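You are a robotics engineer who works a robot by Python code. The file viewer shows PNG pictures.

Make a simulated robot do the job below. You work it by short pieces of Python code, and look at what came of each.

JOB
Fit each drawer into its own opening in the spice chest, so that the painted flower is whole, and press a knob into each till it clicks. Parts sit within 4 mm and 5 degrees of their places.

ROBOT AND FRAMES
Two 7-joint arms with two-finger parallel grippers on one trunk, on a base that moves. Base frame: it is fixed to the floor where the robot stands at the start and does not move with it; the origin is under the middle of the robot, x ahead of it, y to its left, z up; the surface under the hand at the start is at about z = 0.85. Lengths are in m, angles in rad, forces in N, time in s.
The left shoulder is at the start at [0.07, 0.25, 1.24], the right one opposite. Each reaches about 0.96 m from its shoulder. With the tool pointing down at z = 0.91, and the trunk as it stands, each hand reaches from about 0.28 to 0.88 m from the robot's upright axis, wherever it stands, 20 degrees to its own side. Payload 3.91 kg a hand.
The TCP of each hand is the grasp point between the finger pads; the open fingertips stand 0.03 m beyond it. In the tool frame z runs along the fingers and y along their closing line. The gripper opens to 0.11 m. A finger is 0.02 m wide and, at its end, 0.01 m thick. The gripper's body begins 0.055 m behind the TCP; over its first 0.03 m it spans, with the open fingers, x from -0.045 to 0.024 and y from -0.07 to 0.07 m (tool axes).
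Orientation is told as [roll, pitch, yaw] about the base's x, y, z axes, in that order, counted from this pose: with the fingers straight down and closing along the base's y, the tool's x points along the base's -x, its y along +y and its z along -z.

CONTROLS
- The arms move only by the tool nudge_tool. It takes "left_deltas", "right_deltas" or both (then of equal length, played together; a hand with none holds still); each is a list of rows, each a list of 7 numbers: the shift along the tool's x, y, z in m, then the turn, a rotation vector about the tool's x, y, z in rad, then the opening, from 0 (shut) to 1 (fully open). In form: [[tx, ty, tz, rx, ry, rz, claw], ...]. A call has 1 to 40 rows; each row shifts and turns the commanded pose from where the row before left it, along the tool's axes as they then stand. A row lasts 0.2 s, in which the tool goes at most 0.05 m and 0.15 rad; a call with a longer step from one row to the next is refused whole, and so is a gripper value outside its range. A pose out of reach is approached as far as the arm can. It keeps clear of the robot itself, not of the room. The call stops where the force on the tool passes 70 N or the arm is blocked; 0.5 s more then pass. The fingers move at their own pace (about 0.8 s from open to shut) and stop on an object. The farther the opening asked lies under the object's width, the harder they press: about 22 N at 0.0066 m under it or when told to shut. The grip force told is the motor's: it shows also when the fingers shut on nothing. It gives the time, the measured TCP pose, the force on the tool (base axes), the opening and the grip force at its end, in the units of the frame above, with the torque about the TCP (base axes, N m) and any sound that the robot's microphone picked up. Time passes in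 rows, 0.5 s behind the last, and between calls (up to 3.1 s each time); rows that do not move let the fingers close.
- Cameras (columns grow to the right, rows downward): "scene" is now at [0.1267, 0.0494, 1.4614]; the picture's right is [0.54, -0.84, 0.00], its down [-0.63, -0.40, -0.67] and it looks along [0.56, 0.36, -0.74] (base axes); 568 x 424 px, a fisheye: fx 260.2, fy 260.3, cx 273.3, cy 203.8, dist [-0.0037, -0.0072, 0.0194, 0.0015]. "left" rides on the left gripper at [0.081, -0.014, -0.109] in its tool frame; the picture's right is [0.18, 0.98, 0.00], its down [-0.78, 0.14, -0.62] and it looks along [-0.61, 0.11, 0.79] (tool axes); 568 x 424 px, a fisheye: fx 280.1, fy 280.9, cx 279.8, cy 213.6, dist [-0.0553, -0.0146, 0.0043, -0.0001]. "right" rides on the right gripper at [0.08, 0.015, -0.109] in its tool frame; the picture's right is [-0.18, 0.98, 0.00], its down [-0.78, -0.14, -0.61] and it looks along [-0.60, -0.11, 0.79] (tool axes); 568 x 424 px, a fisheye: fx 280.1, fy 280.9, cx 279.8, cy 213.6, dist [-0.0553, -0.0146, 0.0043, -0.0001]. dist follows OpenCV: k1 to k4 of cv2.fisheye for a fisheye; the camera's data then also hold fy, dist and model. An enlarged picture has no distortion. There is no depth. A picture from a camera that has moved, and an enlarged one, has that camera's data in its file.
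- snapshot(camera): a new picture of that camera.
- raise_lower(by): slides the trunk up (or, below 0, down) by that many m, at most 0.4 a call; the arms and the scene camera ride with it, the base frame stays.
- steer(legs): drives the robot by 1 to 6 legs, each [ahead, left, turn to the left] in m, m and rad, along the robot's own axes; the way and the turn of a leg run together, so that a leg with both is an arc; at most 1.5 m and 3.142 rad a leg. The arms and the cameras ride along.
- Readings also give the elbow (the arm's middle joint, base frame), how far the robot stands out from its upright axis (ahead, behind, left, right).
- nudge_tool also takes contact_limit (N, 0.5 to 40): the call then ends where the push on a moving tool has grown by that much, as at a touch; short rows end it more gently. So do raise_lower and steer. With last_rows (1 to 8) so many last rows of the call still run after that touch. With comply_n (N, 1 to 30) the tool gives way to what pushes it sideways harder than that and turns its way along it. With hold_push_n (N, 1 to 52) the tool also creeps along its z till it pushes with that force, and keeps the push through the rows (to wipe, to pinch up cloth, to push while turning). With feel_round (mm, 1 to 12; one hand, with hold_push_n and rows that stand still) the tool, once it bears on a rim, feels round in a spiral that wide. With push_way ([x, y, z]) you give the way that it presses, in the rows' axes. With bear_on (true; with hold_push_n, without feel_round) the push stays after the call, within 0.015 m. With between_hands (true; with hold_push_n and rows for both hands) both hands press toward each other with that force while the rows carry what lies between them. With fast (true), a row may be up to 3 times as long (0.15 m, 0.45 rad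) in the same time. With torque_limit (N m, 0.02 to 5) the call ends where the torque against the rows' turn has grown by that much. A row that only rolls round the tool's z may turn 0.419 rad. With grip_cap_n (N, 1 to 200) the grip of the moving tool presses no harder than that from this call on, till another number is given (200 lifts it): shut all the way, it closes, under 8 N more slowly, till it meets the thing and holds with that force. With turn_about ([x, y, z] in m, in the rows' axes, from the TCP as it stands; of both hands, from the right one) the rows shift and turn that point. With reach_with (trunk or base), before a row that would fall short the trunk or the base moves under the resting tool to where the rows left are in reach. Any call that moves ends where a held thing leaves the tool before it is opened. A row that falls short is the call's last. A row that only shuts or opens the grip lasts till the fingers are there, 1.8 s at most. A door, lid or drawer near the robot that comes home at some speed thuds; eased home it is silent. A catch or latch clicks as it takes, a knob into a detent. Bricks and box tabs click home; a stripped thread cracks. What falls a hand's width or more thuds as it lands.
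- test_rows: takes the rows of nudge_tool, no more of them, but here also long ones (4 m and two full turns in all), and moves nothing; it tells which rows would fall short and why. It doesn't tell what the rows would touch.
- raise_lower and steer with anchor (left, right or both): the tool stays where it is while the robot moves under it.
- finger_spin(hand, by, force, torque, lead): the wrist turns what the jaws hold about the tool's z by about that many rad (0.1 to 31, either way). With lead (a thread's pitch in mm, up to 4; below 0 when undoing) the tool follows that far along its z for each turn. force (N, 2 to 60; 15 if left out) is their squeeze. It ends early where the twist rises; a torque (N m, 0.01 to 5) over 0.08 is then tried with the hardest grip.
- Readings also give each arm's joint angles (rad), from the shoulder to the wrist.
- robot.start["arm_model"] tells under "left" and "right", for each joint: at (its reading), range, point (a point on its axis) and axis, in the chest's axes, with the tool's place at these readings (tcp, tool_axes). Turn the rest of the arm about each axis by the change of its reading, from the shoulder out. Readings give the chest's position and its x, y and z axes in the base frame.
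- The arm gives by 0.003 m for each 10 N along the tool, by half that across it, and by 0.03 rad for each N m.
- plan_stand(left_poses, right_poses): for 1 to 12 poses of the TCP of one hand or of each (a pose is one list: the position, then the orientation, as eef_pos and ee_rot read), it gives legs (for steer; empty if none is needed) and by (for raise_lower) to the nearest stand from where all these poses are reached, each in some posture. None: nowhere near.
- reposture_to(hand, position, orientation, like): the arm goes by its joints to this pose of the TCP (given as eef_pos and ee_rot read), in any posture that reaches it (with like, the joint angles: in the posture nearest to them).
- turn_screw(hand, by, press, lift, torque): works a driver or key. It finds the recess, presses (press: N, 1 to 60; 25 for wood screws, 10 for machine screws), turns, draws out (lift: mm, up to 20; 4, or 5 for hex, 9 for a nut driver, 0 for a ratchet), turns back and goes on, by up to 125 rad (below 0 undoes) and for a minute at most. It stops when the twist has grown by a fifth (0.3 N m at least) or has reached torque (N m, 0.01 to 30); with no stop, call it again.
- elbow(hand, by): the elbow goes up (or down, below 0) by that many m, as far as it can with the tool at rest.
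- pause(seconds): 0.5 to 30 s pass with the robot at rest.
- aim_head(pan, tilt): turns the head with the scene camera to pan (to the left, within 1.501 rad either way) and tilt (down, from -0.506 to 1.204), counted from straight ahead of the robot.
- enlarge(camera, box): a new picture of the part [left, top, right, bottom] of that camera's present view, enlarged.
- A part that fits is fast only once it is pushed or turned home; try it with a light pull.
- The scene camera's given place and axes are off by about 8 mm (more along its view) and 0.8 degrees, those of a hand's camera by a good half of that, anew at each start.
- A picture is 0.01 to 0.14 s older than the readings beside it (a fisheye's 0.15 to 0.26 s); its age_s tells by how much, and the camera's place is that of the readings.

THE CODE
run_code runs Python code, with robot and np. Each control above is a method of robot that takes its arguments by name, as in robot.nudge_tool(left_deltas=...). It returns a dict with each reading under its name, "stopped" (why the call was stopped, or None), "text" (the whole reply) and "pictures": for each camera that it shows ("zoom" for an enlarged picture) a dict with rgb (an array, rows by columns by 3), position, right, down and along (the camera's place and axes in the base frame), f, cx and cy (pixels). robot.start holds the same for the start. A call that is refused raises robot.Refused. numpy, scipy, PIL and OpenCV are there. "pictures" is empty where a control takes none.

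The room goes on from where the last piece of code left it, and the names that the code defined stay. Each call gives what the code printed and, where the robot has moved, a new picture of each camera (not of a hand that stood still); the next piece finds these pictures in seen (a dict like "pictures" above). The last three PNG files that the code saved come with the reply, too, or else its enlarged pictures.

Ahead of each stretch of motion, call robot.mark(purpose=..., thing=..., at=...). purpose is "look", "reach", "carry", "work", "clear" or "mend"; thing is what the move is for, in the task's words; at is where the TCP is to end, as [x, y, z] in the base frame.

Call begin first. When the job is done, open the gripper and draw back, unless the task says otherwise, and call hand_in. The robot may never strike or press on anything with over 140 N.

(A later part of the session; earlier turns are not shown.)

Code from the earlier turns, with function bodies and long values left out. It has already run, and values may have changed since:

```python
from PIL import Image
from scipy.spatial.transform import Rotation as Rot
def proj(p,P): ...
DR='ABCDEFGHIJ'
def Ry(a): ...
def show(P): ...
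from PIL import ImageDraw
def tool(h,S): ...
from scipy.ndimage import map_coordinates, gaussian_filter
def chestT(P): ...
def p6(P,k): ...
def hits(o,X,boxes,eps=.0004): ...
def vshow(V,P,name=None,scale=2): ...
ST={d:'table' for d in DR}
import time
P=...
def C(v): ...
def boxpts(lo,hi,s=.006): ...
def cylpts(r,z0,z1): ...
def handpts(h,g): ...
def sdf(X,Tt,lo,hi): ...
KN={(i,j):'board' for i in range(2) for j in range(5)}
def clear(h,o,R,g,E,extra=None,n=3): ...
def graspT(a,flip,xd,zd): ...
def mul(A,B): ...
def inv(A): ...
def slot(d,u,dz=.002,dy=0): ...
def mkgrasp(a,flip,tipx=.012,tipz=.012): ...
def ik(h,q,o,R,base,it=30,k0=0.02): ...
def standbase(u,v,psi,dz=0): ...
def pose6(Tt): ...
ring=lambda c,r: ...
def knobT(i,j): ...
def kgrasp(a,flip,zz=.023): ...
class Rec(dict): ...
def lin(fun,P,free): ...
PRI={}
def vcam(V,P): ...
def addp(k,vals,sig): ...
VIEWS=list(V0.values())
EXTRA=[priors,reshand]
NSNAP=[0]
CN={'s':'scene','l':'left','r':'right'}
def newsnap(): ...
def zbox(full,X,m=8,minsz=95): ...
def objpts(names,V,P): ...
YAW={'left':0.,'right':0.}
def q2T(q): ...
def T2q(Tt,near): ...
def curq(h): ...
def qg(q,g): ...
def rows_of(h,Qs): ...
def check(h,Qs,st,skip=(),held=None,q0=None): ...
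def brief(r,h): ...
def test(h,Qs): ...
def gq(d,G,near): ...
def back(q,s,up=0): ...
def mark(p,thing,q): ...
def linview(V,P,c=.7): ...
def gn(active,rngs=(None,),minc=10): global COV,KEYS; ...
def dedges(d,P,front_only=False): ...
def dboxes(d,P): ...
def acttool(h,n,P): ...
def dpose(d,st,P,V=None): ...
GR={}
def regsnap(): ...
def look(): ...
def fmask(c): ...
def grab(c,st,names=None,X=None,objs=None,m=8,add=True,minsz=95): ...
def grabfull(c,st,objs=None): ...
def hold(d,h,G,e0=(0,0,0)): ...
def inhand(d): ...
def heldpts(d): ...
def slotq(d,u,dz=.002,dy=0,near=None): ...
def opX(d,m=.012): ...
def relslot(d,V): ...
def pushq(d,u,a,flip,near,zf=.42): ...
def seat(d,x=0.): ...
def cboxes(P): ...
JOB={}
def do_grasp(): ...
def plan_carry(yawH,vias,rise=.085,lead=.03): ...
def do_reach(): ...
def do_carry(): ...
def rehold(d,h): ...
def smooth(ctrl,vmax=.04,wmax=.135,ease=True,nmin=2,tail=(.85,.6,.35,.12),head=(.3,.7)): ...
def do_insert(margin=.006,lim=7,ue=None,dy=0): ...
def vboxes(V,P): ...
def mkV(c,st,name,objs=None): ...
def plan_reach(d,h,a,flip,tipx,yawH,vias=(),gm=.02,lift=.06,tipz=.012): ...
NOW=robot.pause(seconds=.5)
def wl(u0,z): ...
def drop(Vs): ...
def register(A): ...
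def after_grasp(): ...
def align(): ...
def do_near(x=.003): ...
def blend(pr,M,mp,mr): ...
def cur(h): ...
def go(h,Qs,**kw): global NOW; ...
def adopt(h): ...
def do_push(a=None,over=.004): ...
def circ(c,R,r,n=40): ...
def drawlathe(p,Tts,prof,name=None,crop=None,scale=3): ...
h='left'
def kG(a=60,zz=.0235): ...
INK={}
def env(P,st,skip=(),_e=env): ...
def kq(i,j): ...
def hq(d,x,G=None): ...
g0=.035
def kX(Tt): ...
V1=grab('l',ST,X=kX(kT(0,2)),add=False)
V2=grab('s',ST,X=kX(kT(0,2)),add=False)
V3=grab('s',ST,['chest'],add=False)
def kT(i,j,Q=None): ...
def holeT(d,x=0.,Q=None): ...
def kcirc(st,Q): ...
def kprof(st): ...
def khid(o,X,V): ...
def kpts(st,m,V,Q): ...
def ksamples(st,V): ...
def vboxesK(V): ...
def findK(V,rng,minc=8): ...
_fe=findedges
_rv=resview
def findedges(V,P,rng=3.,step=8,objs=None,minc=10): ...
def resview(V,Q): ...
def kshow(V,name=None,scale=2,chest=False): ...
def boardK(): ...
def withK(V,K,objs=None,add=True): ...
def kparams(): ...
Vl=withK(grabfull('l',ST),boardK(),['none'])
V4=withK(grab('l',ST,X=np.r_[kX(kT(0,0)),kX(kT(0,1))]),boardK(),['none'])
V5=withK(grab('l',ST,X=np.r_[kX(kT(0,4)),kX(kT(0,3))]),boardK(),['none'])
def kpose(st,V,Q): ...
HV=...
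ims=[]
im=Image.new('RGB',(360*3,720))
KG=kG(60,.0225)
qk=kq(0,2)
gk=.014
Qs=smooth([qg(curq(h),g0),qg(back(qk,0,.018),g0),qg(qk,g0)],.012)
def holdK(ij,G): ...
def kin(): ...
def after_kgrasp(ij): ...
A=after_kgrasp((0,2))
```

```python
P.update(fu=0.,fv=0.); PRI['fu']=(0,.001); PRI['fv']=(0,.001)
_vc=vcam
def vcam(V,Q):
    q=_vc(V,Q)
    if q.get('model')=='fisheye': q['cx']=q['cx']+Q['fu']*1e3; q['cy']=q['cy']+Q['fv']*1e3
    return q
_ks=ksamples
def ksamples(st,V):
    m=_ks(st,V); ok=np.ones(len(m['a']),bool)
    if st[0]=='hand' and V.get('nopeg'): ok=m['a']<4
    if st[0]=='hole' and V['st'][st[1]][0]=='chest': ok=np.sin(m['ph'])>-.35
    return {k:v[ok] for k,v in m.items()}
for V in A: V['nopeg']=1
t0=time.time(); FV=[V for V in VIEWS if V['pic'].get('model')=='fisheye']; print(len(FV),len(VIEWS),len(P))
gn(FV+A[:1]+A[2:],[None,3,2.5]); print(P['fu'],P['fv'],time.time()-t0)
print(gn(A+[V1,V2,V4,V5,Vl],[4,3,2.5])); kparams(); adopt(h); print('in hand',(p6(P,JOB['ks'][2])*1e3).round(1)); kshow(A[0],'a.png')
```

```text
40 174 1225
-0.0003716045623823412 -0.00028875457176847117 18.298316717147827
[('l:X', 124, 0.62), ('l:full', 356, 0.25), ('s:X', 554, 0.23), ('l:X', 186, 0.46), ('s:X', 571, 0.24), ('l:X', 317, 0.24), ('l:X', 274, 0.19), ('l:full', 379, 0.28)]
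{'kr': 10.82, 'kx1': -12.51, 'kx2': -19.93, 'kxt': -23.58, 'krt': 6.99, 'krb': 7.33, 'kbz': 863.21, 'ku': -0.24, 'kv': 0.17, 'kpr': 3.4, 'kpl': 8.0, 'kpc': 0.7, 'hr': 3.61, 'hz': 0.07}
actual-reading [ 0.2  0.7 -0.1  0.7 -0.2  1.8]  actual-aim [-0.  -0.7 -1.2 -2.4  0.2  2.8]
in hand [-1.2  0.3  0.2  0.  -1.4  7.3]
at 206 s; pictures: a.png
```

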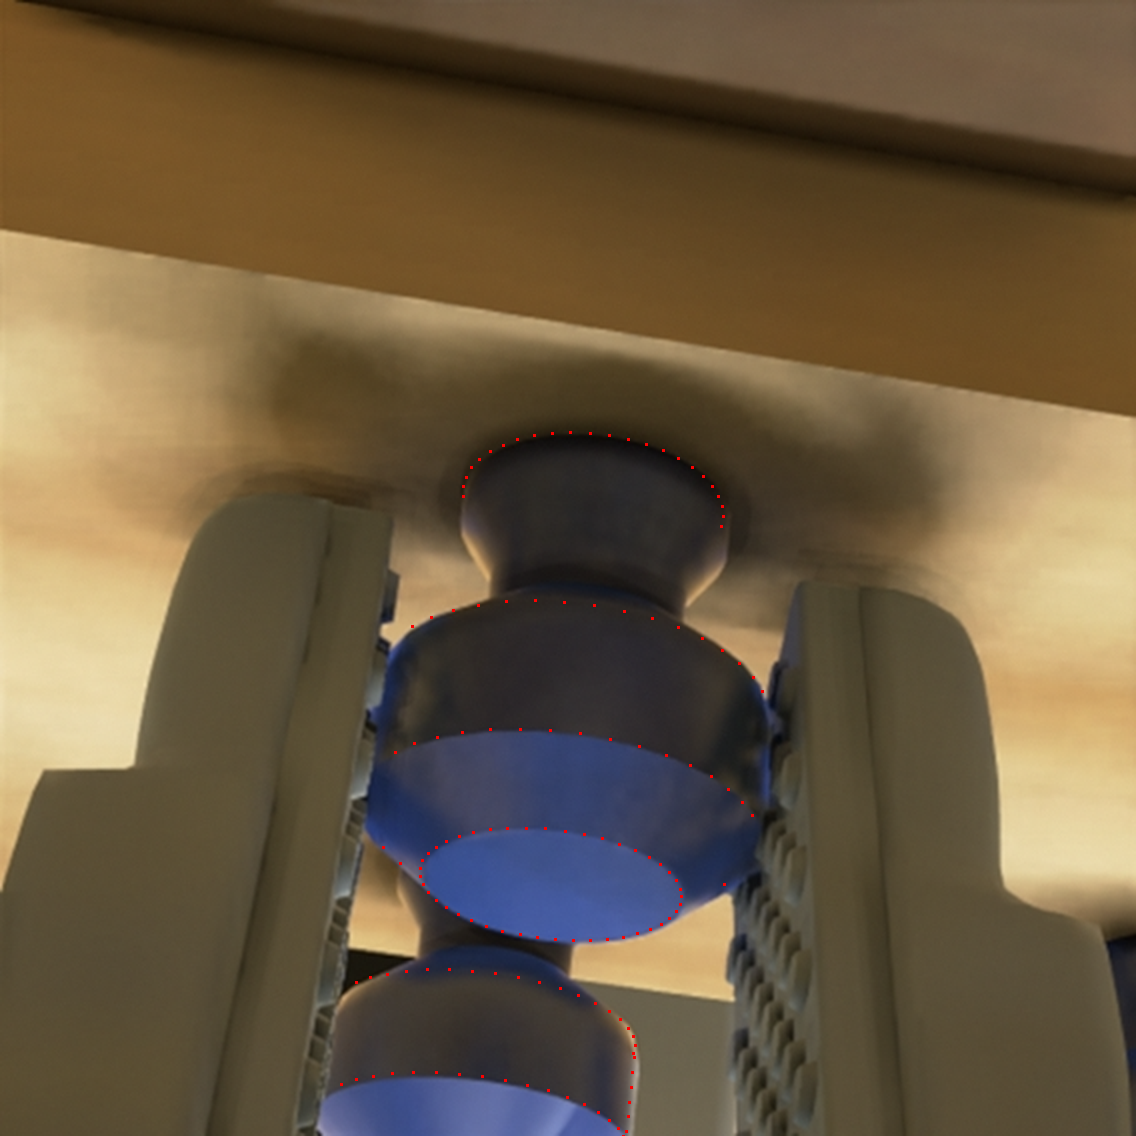

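```python
def kheld():
    o,R=kin(); return o+np.r_[boxpts([-.024,-.011,-.011],[0,.011,.011],.005),boxpts([0,-.0035,-.0035],[max(P['kpl'],JOB.get('pl',.012)),.0035,.0035],.004)]@R.T
def kplan(d,x=-.024):
    q0=curq(h); qi=hq(d,x,inv(kin())); lift=[back(q0,0,z) for z in (.003,.009,.018)]
    up=back(q0,0,.065); q1=qi+[-.03,0,0,0,0,0]; mid=(up+q1)/2; mid[2]=max(mid[2],.95); mid[3:]=q0[3:]+(qi[3:]-q0[3:])*.55
    Qs=[qg(x,gk) for x in lift]+smooth([qg(x,gk) for x in (lift[-1],up,mid,q1,qi)],head=(.4,.8))
    c=check(h,[qg(x,.021) for x in Qs[2:]],ST,['table'],kheld(),q0=qg(Qs[2],.021)); print(len(Qs),c); JOB['Qs']=Qs; JOB['d']=d; return c
d='D'; kplan(d); print(test(h,JOB['Qs'])); print(np.array(JOB['Qs'])[:,:5])
mark('carry','knob for the top middle drawer',hq(d,0,inv(kin())))
r=go(h,JOB['Qs']+JOB['Qs'][-1:]*2); look(); ks=JOB['ks']
K=[ks]+[('hole',x) for x in DR]
Xk=np.r_[kX(dpose(None,ks,P,dict(n=NSNAP[0]))),kX(holeT(d))[4:]]
Va=withK(grab('l',ST,X=Xk,m=4),K); Vb=withK(grabfull('l',ST),[ks]); Vc=withK(grab('l',ST,X=opX(d,.03)),K); Vr=withK(grab('r',ST,X=Xk,add=False),K,add=False)
for V in (Va,Vb,Vc): V['nopeg']=1
A=[Va,Vb,Vc]; print(register(A)); adopt(h); print('in hand',(p6(P,ks[2])*1e3).round(1))
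Va['nopeg']=0; kshow(Va,'a.png',chest=True); kshow(Vr,'b.png',chest=True)
```

```text
19 [(9.6, 'held', 'board', 0), (12.0, 'held', 'D', 16), (23.4, 'fing', 'k01', 1), (41.4, 'held', 'k03', 2)]
every row is in reach
[[-0.2341 -0.0004  0.9014 -3.1419  0.5237]
 [-0.2341 -0.0004  0.9074 -3.1419  0.5237]
 [-0.2341 -0.0004  0.9164 -3.1419  0.5237]
 [-0.2331 -0.0003  0.9313 -3.1419  0.5117]
 [-0.2255 -0.      0.9553 -3.1423  0.4214]
 [-0.2149  0.0004  0.9694 -3.1429  0.2957]
 [-0.2043  0.0009  0.9777 -3.1435  0.1699]
 [-0.1937  0.0013  0.9834 -3.144   0.0442]
 [-0.1829  0.0018  0.9887 -3.1446 -0.0815]
 [-0.1717  0.0023  0.9942 -3.1452 -0.2072]
 [-0.1602  0.0028  0.9999 -3.1457 -0.3329]
 [-0.1484  0.0033  1.0057 -3.1463 -0.4586]
 [-0.1361  0.0038  1.0118 -3.1469 -0.5843]
 [-0.1233  0.0044  1.0181 -3.1474 -0.71  ]
 [-0.1088  0.0049  1.0245 -3.148  -0.8357]
 [-0.0931  0.0054  1.0299 -3.1485 -0.9426]
 [-0.0762  0.0057  1.0337 -3.1488 -1.0177]
 [-0.0633  0.0059  1.0351 -3.1489 -1.0439]
 [-0.0588  0.0059  1.0352 -3.1489 -1.0458]]
t 210.4 stop  | uvz [-0.0619  0.0058  1.0366] ypr [-180.5  -59.6   -0.2] gap 0.0206 grip 21.7 F [ 0.7 -0.3  1. ] q [ 1.83  0.16 -2.12  2.11  0.58 -1.53 -0.93] []
   err mm [-3.1 -0.1  1.4] deg [-0.13  0.28 -0.23]
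[('l:X', 253, 0.73), ('l:full', 473, 0.36), ('l:X', 565, 0.33)]
actual-reading [ 1.1 -0.5  0.8  4.5 -2.2  4.4]  actual-aim [-2.  -0.6  2.2  2.4  2.7  0.3]
in hand [-1.3  0.1  0.3  0.  -0.9  3.3]
at 210 s; pictures: scene, left, a.png, b.png
```

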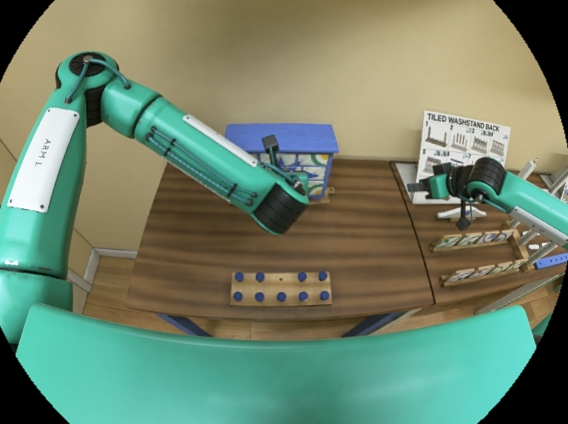

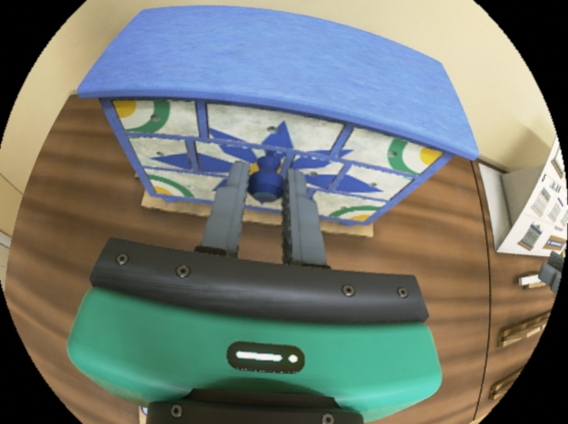

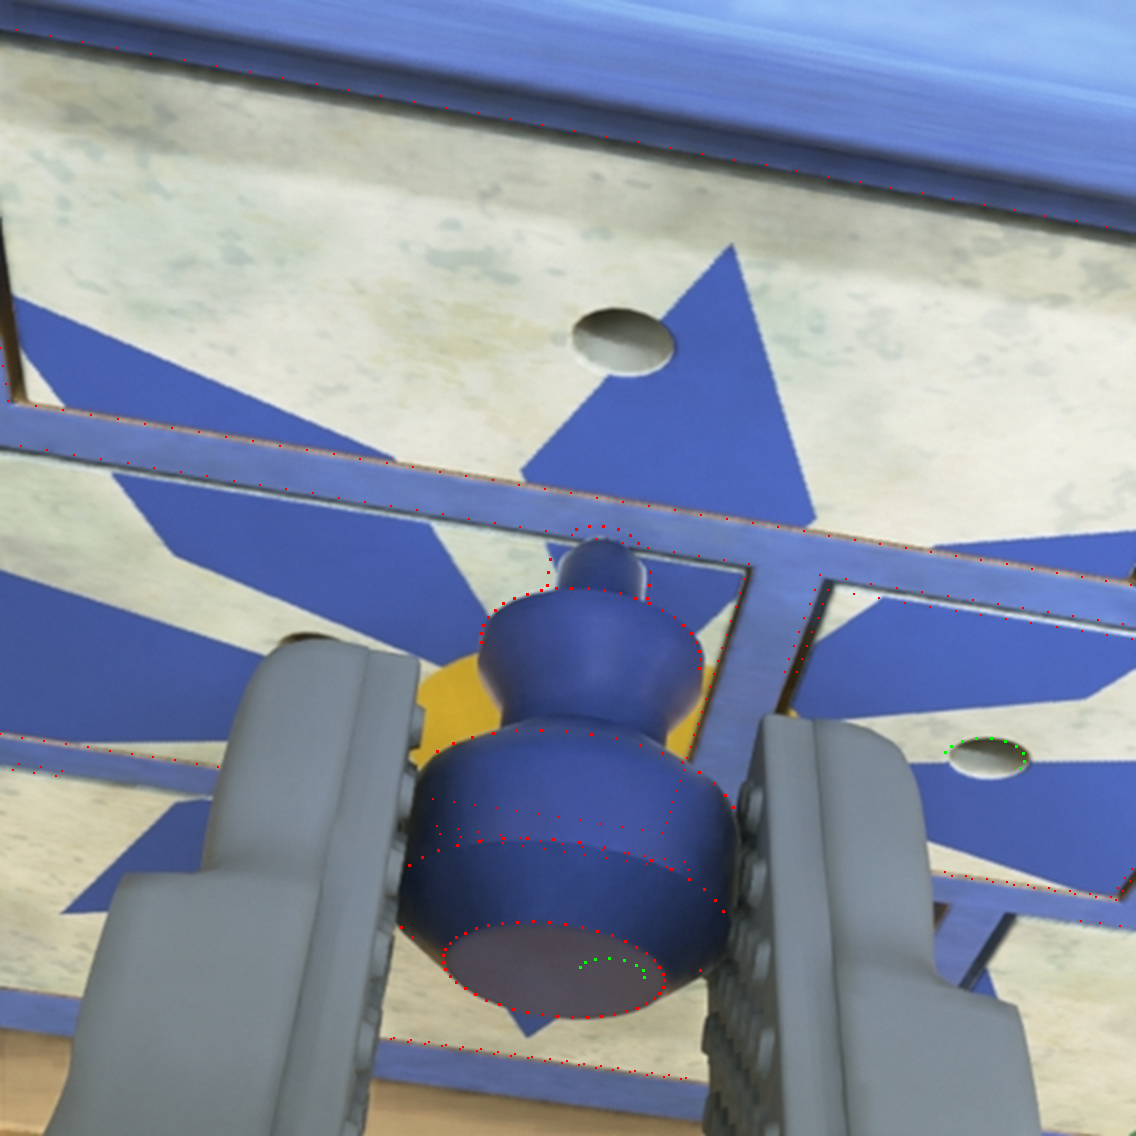

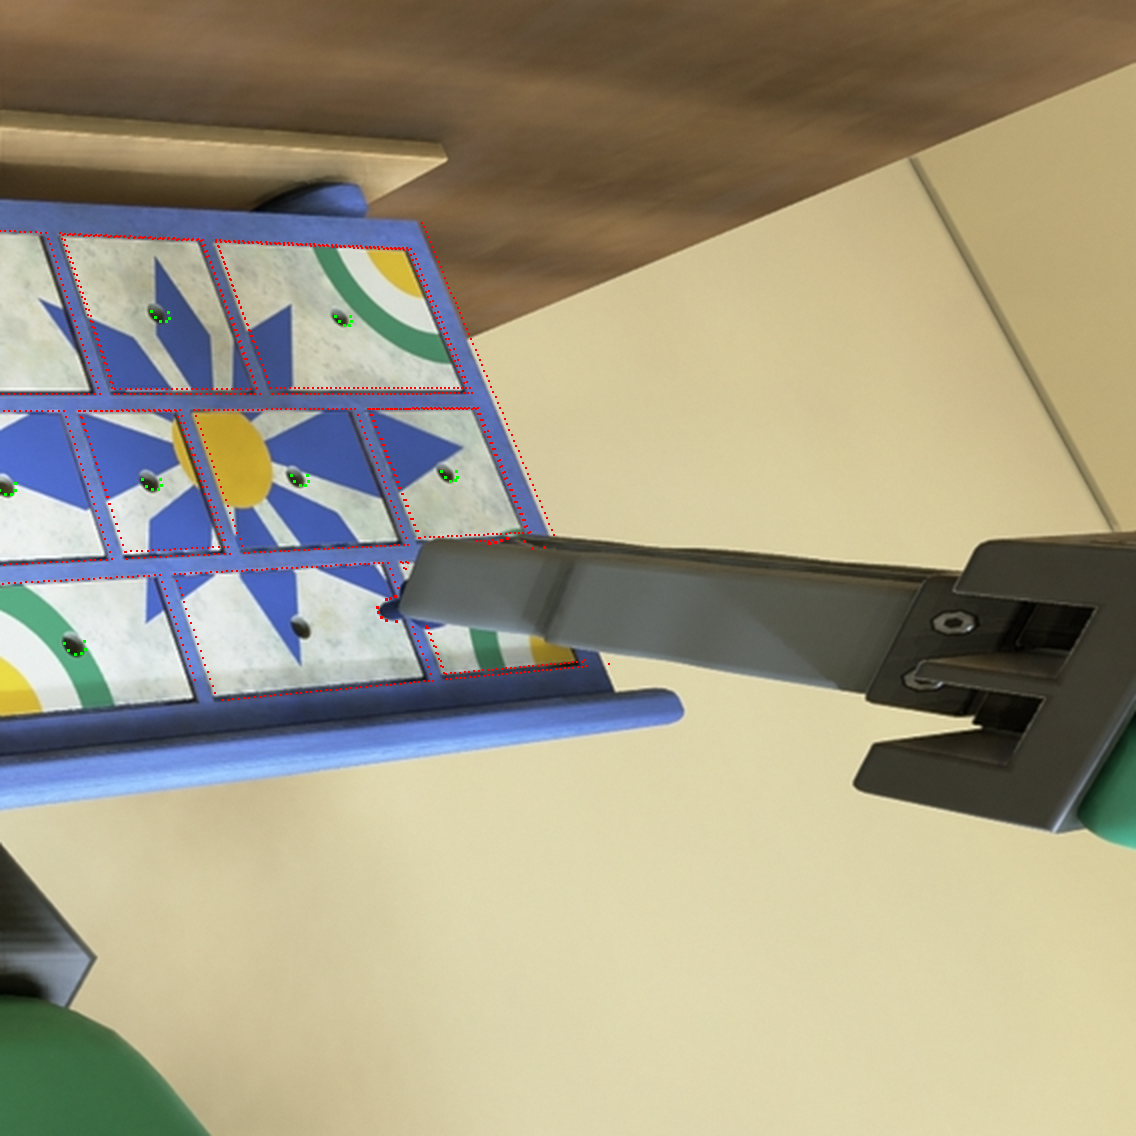

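```python
print({d:(round(P[d+'cx']*1e3,1),round(P[d+'cy']*1e3,1),round(P[d+'cz']*1e3,1)) for d in DR})
_vb=vboxes
def vboxes(V,Q):
    B=_vb(V,Q)
    for st in V.get('K',[]):
        if st[0]=='hand': Tt=kpose(st,V,Q); B+=[(Tt,[-.025,-.012,-.012],[-.008,.012,.012]),(Tt,[-.01,-.0085,-.0085],[.001,.0085,.0085]),(Tt,[0,-.0045,-.0045],[.01,.0045,.0045])]
    for d in V.get('ink',[]): B+=[(holeT(d,0,Q),[-.025,-.012,-.012],[-.001,.012,.012])]
    return B
def vboxesK(V):
    B=_vb(V,P); B[0]=(B[0][0],[.003]+list(B[0][1][1:]),B[0][2])
    return B+[(holeT(d),[-.025,-.012,-.012],[-.001,.012,.012]) for d in V.get('ink',[])]
for V in VIEWS:
    if V.get('m') and any(n in DR and V['st'][n]!='table' and V['st'][n][0]=='chest' for n in V['m']):
        V['m']={n:m for n,m in V['m'].items() if not (n in DR and V['st'][n]!='table' and V['st'][n][0]=='chest')}; linview(V,P)
for x in DR: P[x+'cx']=P[x+'cy']=P[x+'cz']=0.; PRI[x+'cx']=(0,.0007); PRI[x+'cy']=(0,.0008); PRI[x+'cz']=(0,.0001)
P['kpr']=.003; P['kpc']=.0012; PRI['kpr']=(.003,.0005); PRI['kpc']=(.0012,.0005)
Vr['name']='r:X'; VIEWS.append(Vr); A=[Va,Vb,Vc,Vr]
for V in A: V['objs']=['chest']; V['nopeg']=0
Vb['nopeg']=1
def relhole(d):
    o,R=mul(inv(holeT(d)),dpose(None,JOB['ks'],P,dict(n=NSNAP[0]))); t=o+R@[P['kpl'],0,0]
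    print('tip',(t*1e3).round(2),'dir yaw,pitch',np.degrees([R[1,0],R[2,0]]).round(2),'drawer cx,cy',round(P[d+'cx']*1e3,2),round(P[d+'cy']*1e3,2)); return t
print(register(A)); print(gn(A,[3,2.5])); adopt(h); kparams(); print('in hand',(p6(P,ks[2])*1e3).round(1)); relhole('D')
print({d:(round(P[d+'cx']*1e3,1),round(P[d+'cy']*1e3,1)) for d in DR})
kshow(Va,'a.png',chest=False); kshow(Vr,None,4).crop((500,1000,1100,1400)).save('b.png')
```

```text
{'A': (0.2, 0.2, 0.1), 'B': (0.5, 0.1, 0.1), 'C': (0.3, -0.1, 0.3), 'D': (0.6, -0.5, 0.0), 'E': (0.2, -0.3, 0.0), 'F': (0.1, 0.0, 0.4), 'G': (0.5, 0.4, -0.0), 'H': (0.5, -0.5, 0.0), 'I': (0.2, 0.5, 0.3), 'J': (0.5, -0.2, 0.1)}
[('l:X', 198, 0.41), ('l:full', 299, 0.29), ('l:X', 405, 0.29), ('r:X', 323, 0.22)]
[('l:X', 199, 0.51), ('l:full', 299, 0.29), ('l:X', 405, 0.28), ('r:X', 323, 0.22)]
actual-reading [ 1.2 -0.5  0.9  3.  -1.3  3.2]  actual-aim [-1.9 -0.5  2.3  0.8  3.6 -0.8]
{'kr': 10.82, 'kx1': -12.52, 'kx2': -19.94, 'kxt': -23.59, 'krt': 6.99, 'krb': 7.32, 'kbz': 863.31, 'ku': -0.27, 'kv': 0.15, 'kpr': 2.77, 'kpl': 7.7, 'kpc': 1.09, 'hr': 3.62, 'hz': 0.1}
in hand [-1.3  0.1  0.3  0.  -0.5  3.8]
tip [-19.03  -0.29   2.12] dir yaw,pitch [-0.11 -0.26] drawer cx,cy 0.6 -0.35
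{'A': (0.4, 0.4), 'B': (0.5, -0.3), 'C': (0.4, -0.0), 'D': (0.6, -0.3), 'E': (0.4, -0.4), 'F': (0.6, 0.2), 'G': (0.5, 0.4), 'H': (0.2, -0.3), 'I': (0.1, 0.0), 'J': (0.5, -0.1)}
at 210 s; pictures: a.png, b.png
```

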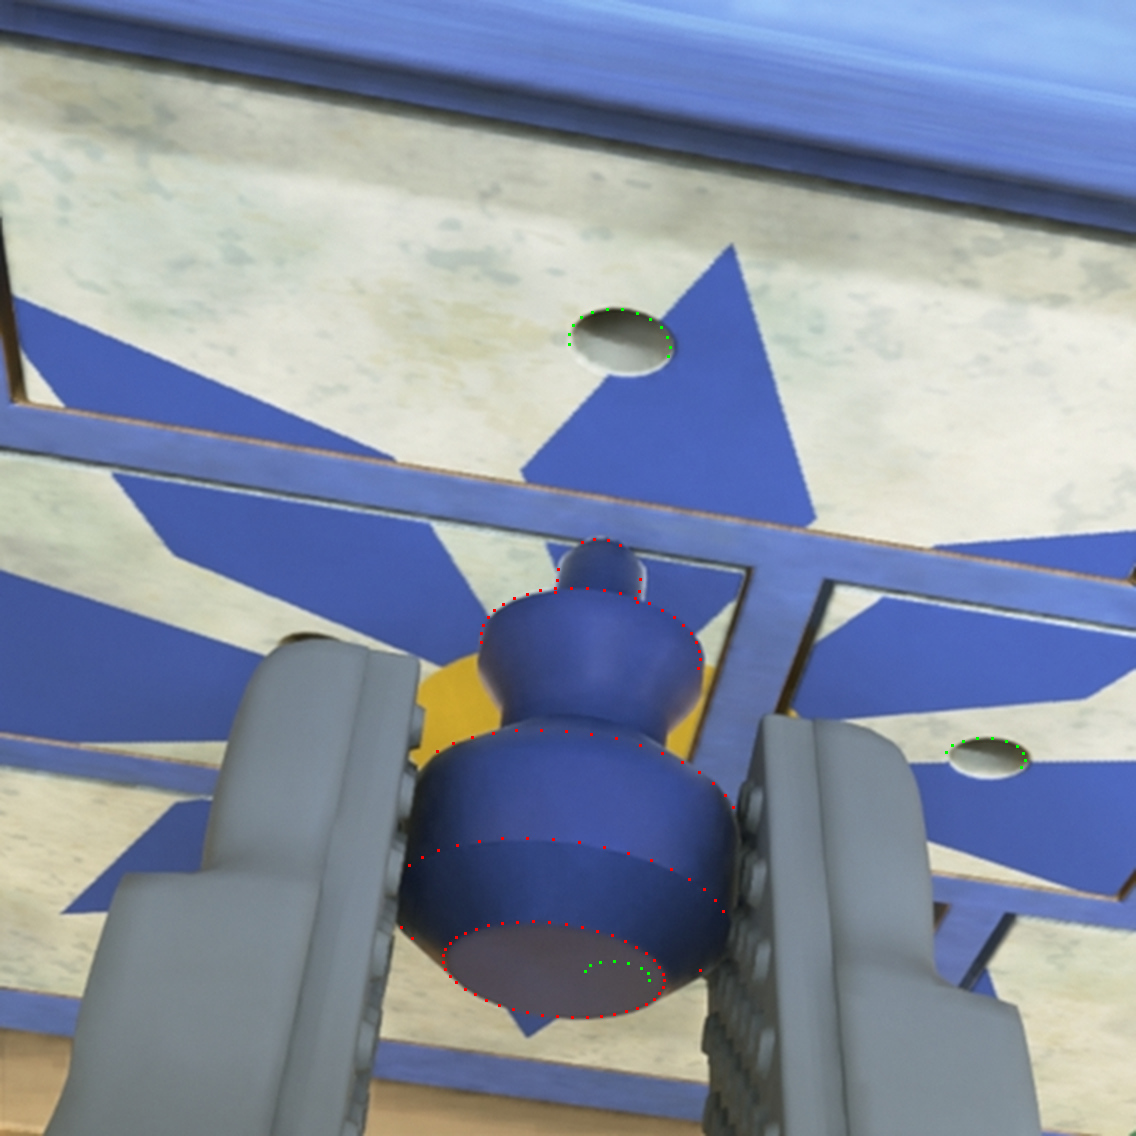

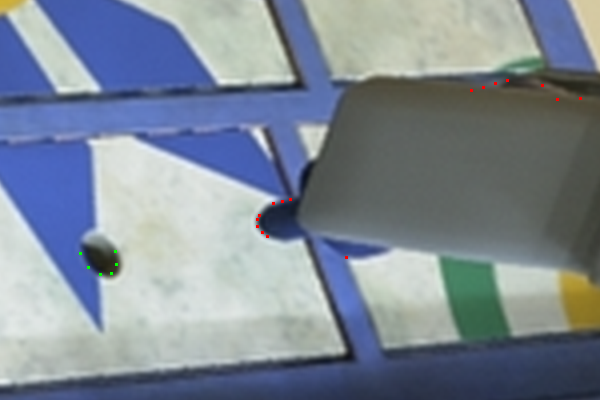

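```python
def khid(o,X,V):
    hid=np.zeros(len(X),bool); d_=o-X; d_/=np.linalg.norm(d_,axis=1)[:,None]; ts=np.r_[np.arange(.0005,.03,.0005),np.arange(.03,.22,.003)]
    for st in V['K']:
        if st[0]=='hole': continue
        ko,kR=kpose(st,V,P); x,r=kprof(st); q=((X[:,None]+d_[:,None]*ts[None,:,None])-ko)@kR
        hid|=((q[...,0]>x[0]+.0001)&(q[...,0]<x[-1]-.0001)&(np.hypot(q[...,1],q[...,2])<np.interp(q[...,0],x,r)-.0001)).any(1)
    return hid
def kalign(d,right=True):
    look(); ks=JOB['ks']; K=[ks]+[('hole',x) for x in DR if x not in INK]
    Xk=np.r_[kX(dpose(None,ks,P,dict(n=NSNAP[0]))),kX(holeT(d))[4:]]
    A=[withK(grab('l',ST,X=Xk,m=4),K,['chest']),withK(grabfull('l',ST),[ks],['chest']),withK(grab('l',ST,X=opX(d,.03)),K,['chest'])]
    if right: A.append(withK(grab('r',ST,X=Xk),K,['chest']))
    A[1]['nopeg']=1
    for V in A: V['ink']=list(INK)
    print(register(A)); adopt('left'); print('in hand',(p6(P,ks[2])*1e3).round(1)); JOB['tip']=relhole(d); return A
def knear(d,x=.003):
    q0=curq(h); qa=hq(d,-P['kpl']-x,inv(kin())); Qs=[]
    for f,g in ((.3,.5),(.65,.9),(.9,1),(1,1),(1,1),(1,1)):
        q=q0+(qa-q0)*g; q[0]=q0[0]+(qa[0]-q0[0])*f; Qs.append(qg(q,gk))
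    go(h,Qs); return kalign(d)
A=knear('D'); kshow(A[0],'a.png'); kshow(A[3],'b.png')
```

```text
t 211.7 stop  | uvz [-0.0453  0.0066  1.034 ] ypr [-179.9  -60.3    0.6] gap 0.0206 grip 21.9 F [ 0.1 -0.  -0.3] q [ 1.83  0.18 -2.13  2.08  0.56 -1.5  -0.95] []
   err mm [-0.5  1.1 -1.2] deg [ 0.3  -0.3   0.63]
[('l:X', 132, 0.41), ('l:full', 280, 0.38), ('l:X', 350, 0.25), ('r:X', 332, 0.23)]
actual-reading [ 0.2 -0.7  0.2  3.8 -0.5  2.6]  actual-aim [-0.3  0.4 -1.   9.1 -5.8 13.6]
in hand [-1.4  0.1  0.4  0.  -1.5  3.5]
tip [-3.27  0.18 -0.79] dir yaw,pitch [-0.16  0.39] drawer cx,cy 0.45 -0.35
at 212 s; pictures: scene, left, a.png, b.png
```

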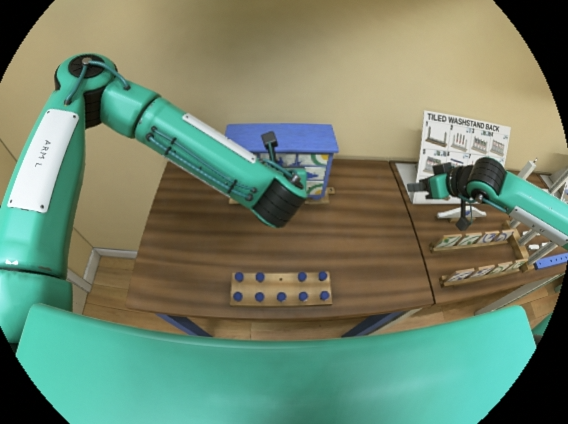

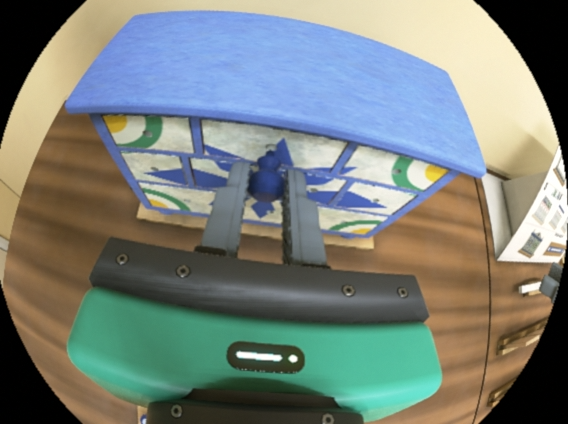

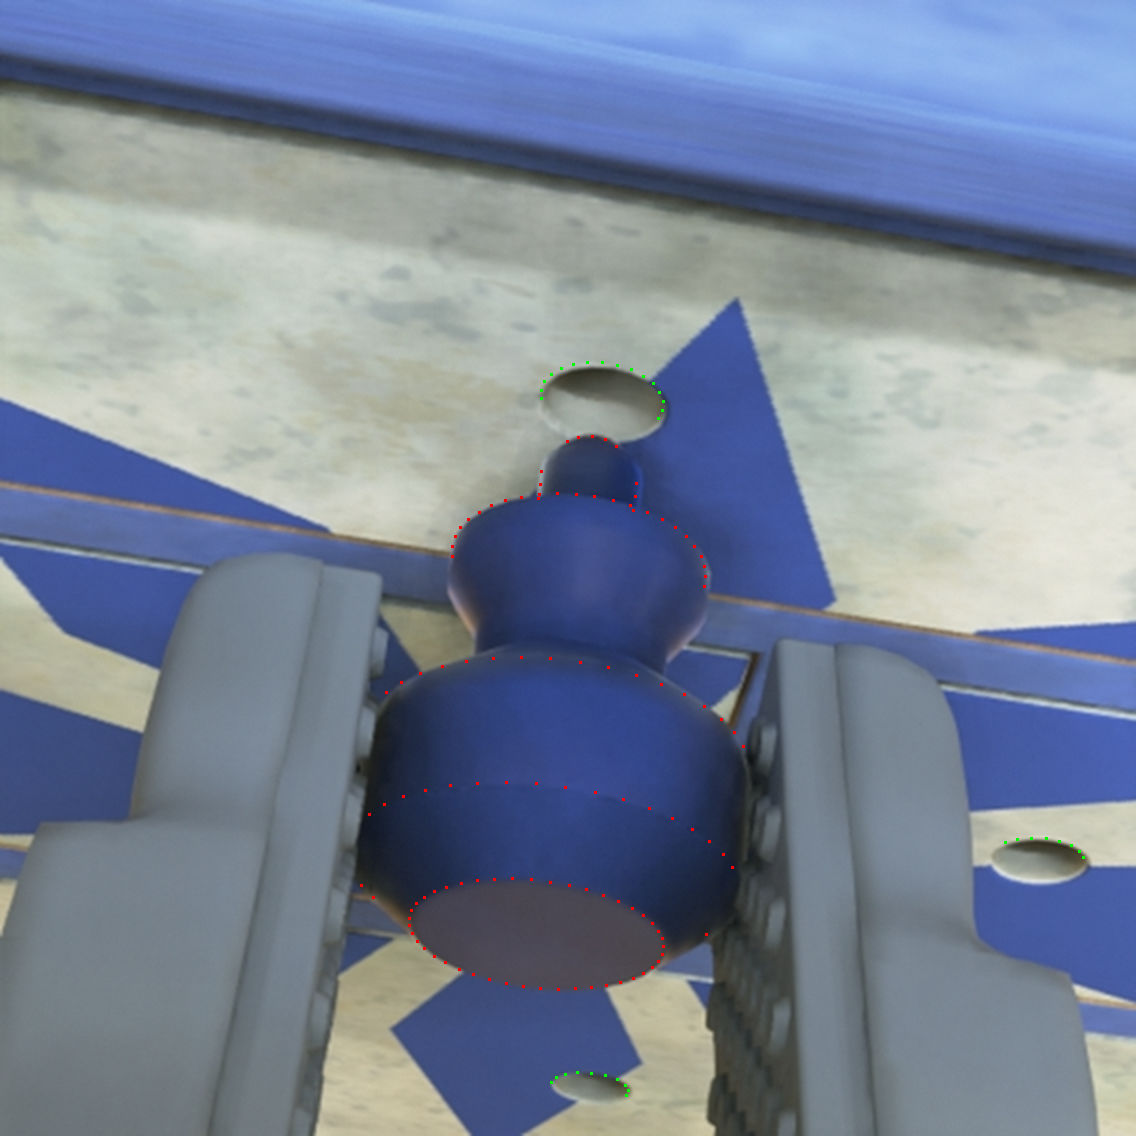

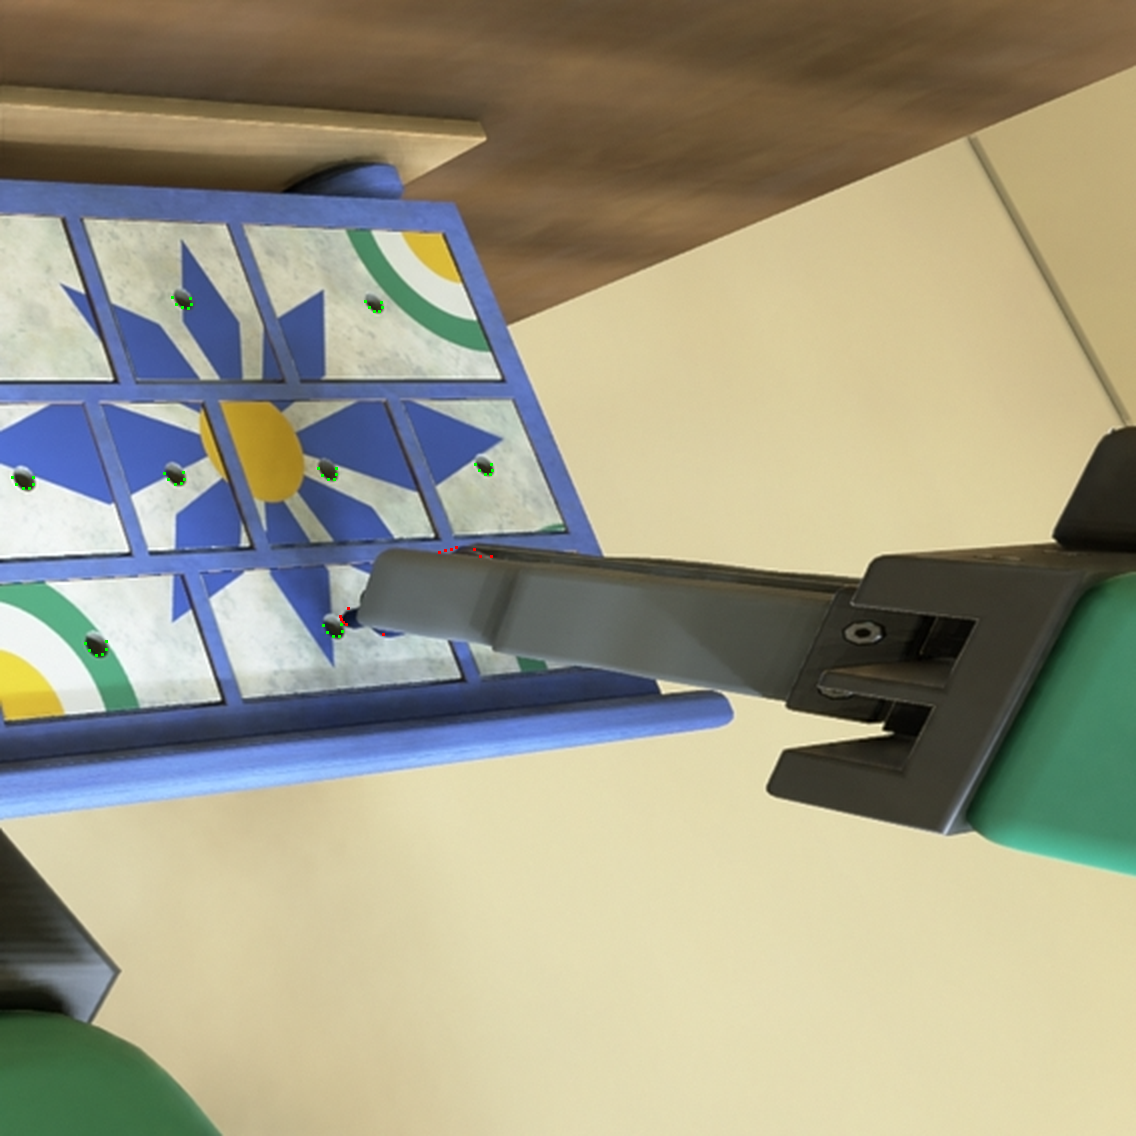

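```python
def kpress(d,over=.003,lim=15,step=.0015):
    G=inv(kin()); x0=mul(inv(holeT(d)),mul(cur(h),kin()))[0][0]
    xs=np.linspace(x0,over,max(2,int(np.ceil((over-x0)/step)))+1)[1:]; Qs=[qg(hq(d,x,G),gk) for x in xs]
    mark('work',KNAME[d],hq(d,0,G)); r=go(h,Qs+Qs[-1:],contact_limit=lim)
    print('shoulder',(mul(inv(holeT(d)),mul(tool(h,r),kin()))[0]*1e3).round(1)); return r
KNAME={d:'knob for the '+n for d,n in dict(A='middle row far left drawer',B='middle row second drawer',C='bottom left drawer',D='top middle drawer',E='middle row third drawer',F='top left drawer',G='middle row far right drawer',H='bottom right drawer',I='bottom middle drawer',J='top right drawer').items()}
r=kpress('D'); print(r['text'])
look(); V=grab('l',ST,X=kX(holeT('D')),add=False); Image.fromarray(V['pic']['rgb']).resize((1136,1136),Image.LANCZOS).save('a.png')
```

```text
t 214.1 stop  | uvz [-0.0361  0.0059  1.0349] ypr [-180.8  -59.8   -0.5] gap 0.0206 grip 22.0 F [-8.6 -1.9 -1.4] q [ 1.83  0.18 -2.13  2.05  0.56 -1.46 -0.98] ['heard: snap']
   err mm [-5.   0.3 -0.4] deg [-0.62  0.16 -0.52]
shoulder [-2.   0.3 -0.4]
time: 214.1
left_eef_pos: [0.5765, 0.34, 1.0349]
left_ee_rot: [-0.009, 1.043, -2.751]
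left_force: [-7.2, -5.1, -1.4]
left_ft_torque: [0.01, 0.11, 0.08]
left_finger_gap: 0.0206
left_gripper_force: 22.0
left_joint angles: [1.829, 0.18, -2.131, 2.046, 0.565, -1.464, -0.976]
left_elbow: [0.3449, 0.5833, 1.3289]
right_eef_pos: [0.668, -0.011, 1.0374]
right_ee_rot: [0.003, -0.708, 0.752]
right_force: [0.6, 0.2, 0.7]
right_ft_torque: [0.0, 0.03, 0.01]
right_finger_gap: 0.0367
right_gripper_force: 0.1
right_joint angles: [1.934, 1.463, -2.128, 2.238, -2.047, 0.768, -2.538]
right_elbow: [0.4145, -0.421, 1.2511]
left joints allow a turn about the tool's z of: [2.443, -5.585]
trunk travel left (down, up): [-0.675, 0.265]
robot x, y, heading: [0.0495, 0.1232, 0.394]
stands out: [0.605, 0.29, 0.382, 0.724]
chest position: [0.0488, 0.1253, 1.2402]
chest axes: [[0.9234, 0.3838, -0.002], [-0.3838, 0.9234, 0.0018], [0.0025, -0.0009, 1.0]]
head pan, tilt: [0.0, 0.901]
heard: snap
at 214 s; pictures: scene, left, a.png
```

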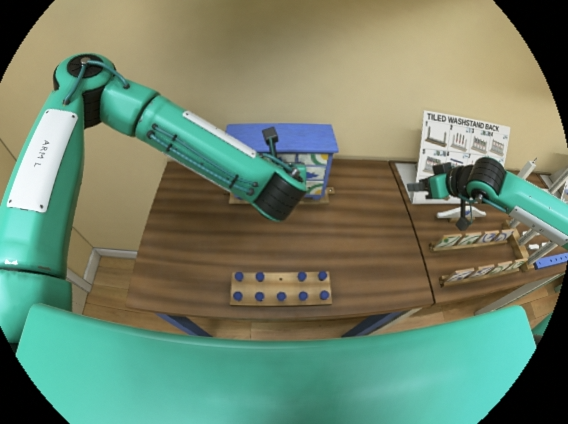

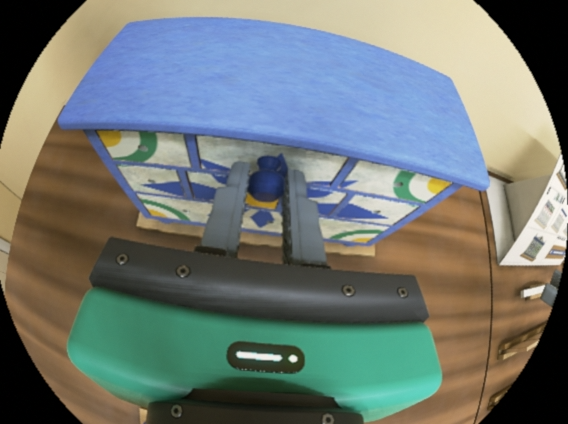

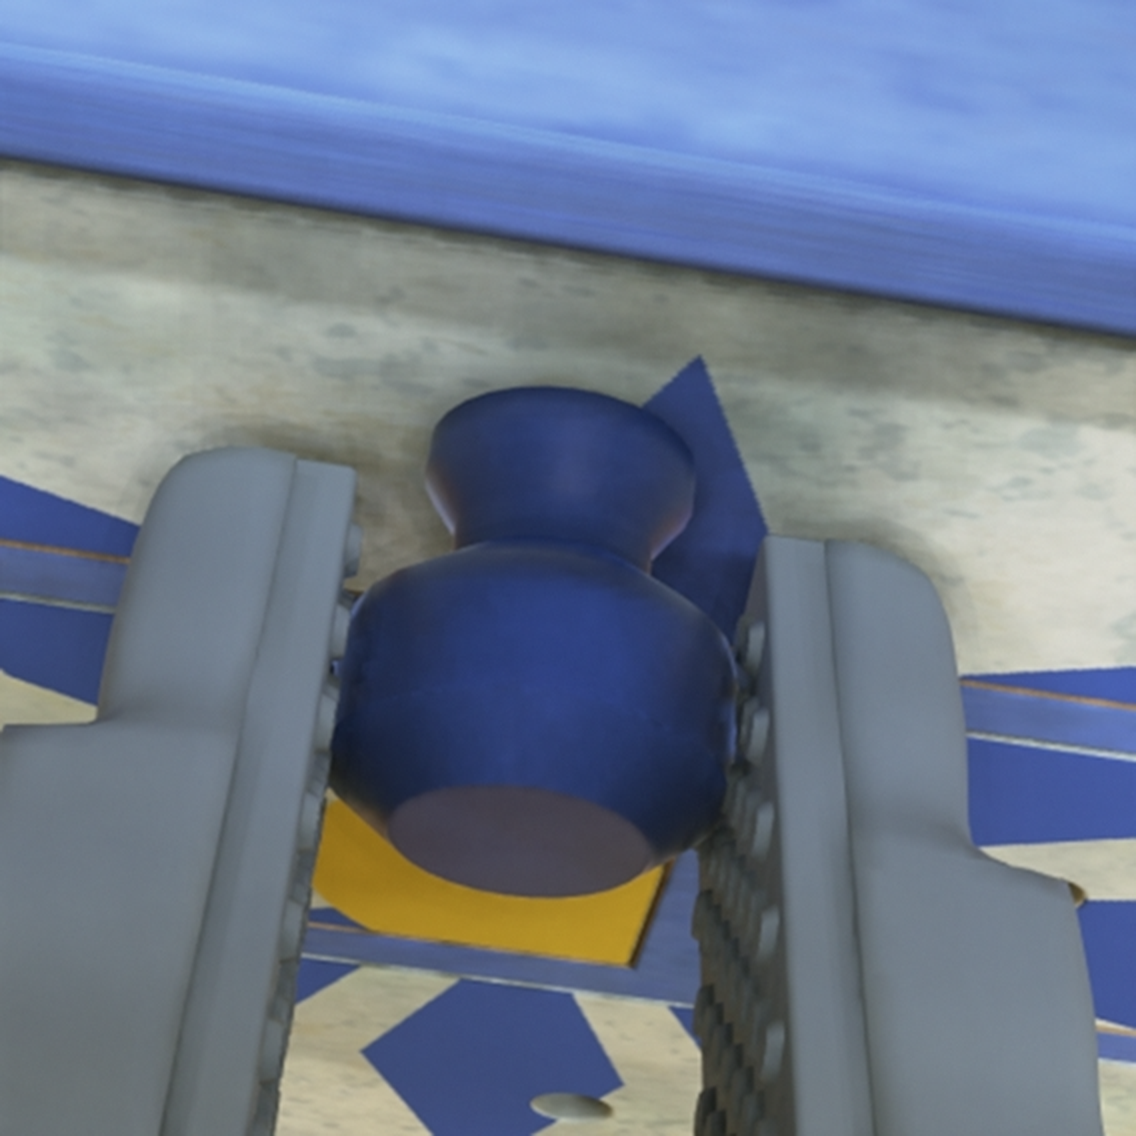

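```python
print(KN,INK,KNAME)
print('curq',curq(h), 'read',T2q(tool(h,NOW),YAW[h]), 'hq0',hq('D',0,inv(kin())))
print(len(VIEWS),len(P))
for c in 'slr': Image.fromarray(robot.snapshot(camera=CN[c])['pictures'][CN[c]]['rgb']).save(f'/tmp/now_{c}.png')
```

```text
{(0, 0): 'board', (0, 1): 'board', (0, 2): 'hand', (0, 3): 'board', (0, 4): 'board', (1, 0): 'board', (1, 1): 'board', (1, 2): 'board', (1, 3): 'board', (1, 4): 'board'} {} {'A': 'knob for the middle row far left drawer', 'B': 'knob for the middle row second drawer', 'C': 'knob for the bottom left drawer', 'D': 'knob for the top middle drawer', 'E': 'knob for the middle row third drawer', 'F': 'knob for the top left drawer', 'G': 'knob for the middle row far right drawer', 'H': 'knob for the bottom right drawer', 'I': 'knob for the bottom middle drawer', 'J': 'knob for the top right drawer'}
curq [-0.0317  0.0056  1.0352 -3.1467 -1.0453 -0.0013] read [-0.0361  0.0059  1.0349 -3.156  -1.043  -0.009 ] hq0 [-0.0341  0.0056  1.0353 -3.1451 -1.0457  0.    ]
182 1279
at 214 s; pictures: now_s.png, now_l.png, now_r.png
```

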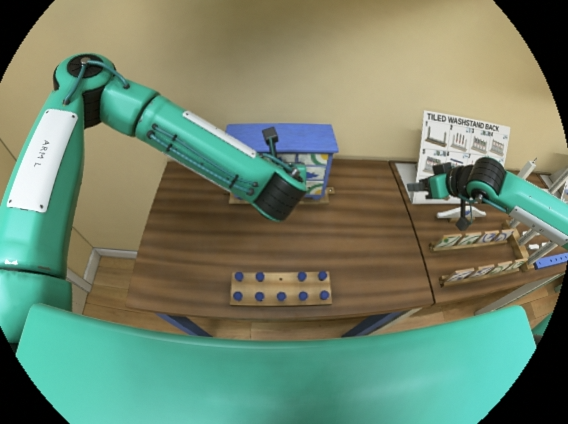

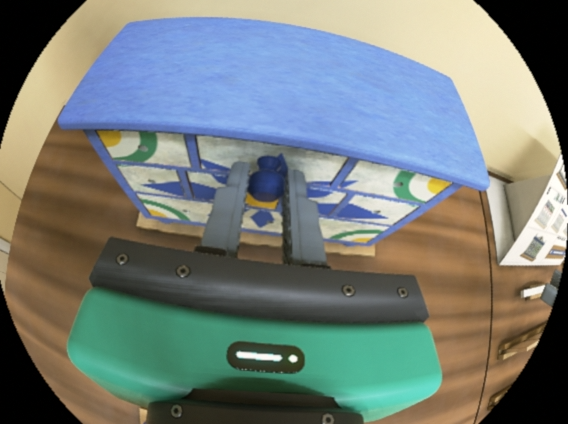

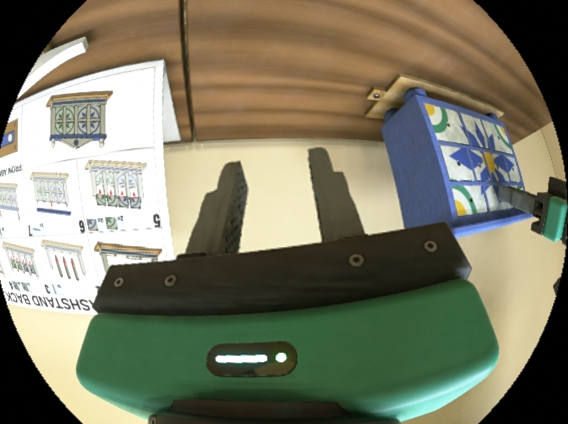

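```python
def krelplan(d,ease=.0015):
    q0=curq(h); qe=q0+[-ease,0,0,0,0,0]
    return [qg(qe,gk),qg(qe,g0),qg(qe,g0)]+[qg(qe+[-x,0,x*.15,0,0,0],g0) for x in (.004,.014,.028,.04)]
def kreachplan(ij,q0=None):
    q0=curq(h) if q0 is None else q0[:6]; pre=back(kq(*ij),0,.032)
    c1=q0+[-.06,0,0,0,.15,0]; c1[2]=max(c1[2],.965); c1[1]+=(pre[1]-q0[1])*.2
    c2=pre+[.01,0,.045,0,-.15,0]
    Qs=smooth([qg(q0,g0),qg(c1,g0),qg(c2,g0),qg(pre,g0)],head=(.5,.9))
    return Qs
INK['D']=1; KN[(0,2)]='in'
R1=krelplan('D'); print(check(h,R1[2:],ST,['nD'],q0=R1[2]))
Qs=kreachplan((0,4),R1[-1]); print(len(Qs),check(h,Qs,ST,[],q0=R1[-1]))
print(np.array(Qs).round(3))
print(test(h,R1+Qs))
for d in DR: print(d,hq(d,0).round(4))
```

```text
[(2.1, 'fing', 'chest', 0), (28.4, 'fing', 'top', 3)]
15 [(16.3, 'fing', 'k04', 14), (28.6, 'fing', 'nD', 0), (54.2, 'cam', 'top', 10), (75.0, 'fing', 'k03', 9)]
[[-0.091  0.012  1.04  -3.147 -0.989 -0.001  0.035]
 [-0.115  0.022  1.037 -3.146 -0.874 -0.001  0.035]
 [-0.133  0.031  1.032 -3.146 -0.746 -0.001  0.035]
 [-0.148  0.04   1.026 -3.146 -0.618 -0.001  0.035]
 [-0.16   0.048  1.02  -3.145 -0.49  -0.001  0.035]
 [-0.171  0.056  1.014 -3.145 -0.362 -0.001  0.035]
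 [-0.181  0.064  1.007 -3.144 -0.234 -0.001  0.035]
 [-0.19   0.071  1.    -3.144 -0.106 -0.001  0.035]
 [-0.199  0.079  0.992 -3.143  0.022 -0.     0.035]
 [-0.208  0.086  0.983 -3.143  0.15  -0.     0.035]
 [-0.217  0.092  0.971 -3.142  0.278 -0.     0.035]
 [-0.225  0.097  0.958 -3.142  0.387 -0.     0.035]
 [-0.23   0.099  0.945 -3.142  0.464 -0.     0.035]
 [-0.233  0.1    0.936 -3.142  0.508 -0.     0.035]
 [-0.234  0.1    0.931 -3.142  0.524  0.     0.035]]
every row is in reach
A [-0.0356  0.0942  0.987  -3.1416 -1.0472  0.    ]
B [-0.0355  0.0266  0.987  -3.1416 -1.0472  0.    ]
C [-0.0356  0.0739  0.9294 -3.1416 -1.0472  0.    ]
D [-0.0355  0.0055  1.0356 -3.1416 -1.0472  0.    ]
E [-0.0357 -0.0345  0.987  -3.1416 -1.0472  0.    ]
F [-0.0356  0.088   1.0357 -3.1416 -1.0472  0.    ]
G [-0.0356 -0.0895  0.9871 -3.1416 -1.0472  0.    ]
H [-0.0357 -0.0825  0.9295 -3.1416 -1.0472  0.    ]
I [-0.0356 -0.0077  0.9294 -3.1416 -1.0472  0.    ]
J [-0.0356 -0.0822  1.0356 -3.1416 -1.0472  0.    ]
at 214 s; pictures: scene
```

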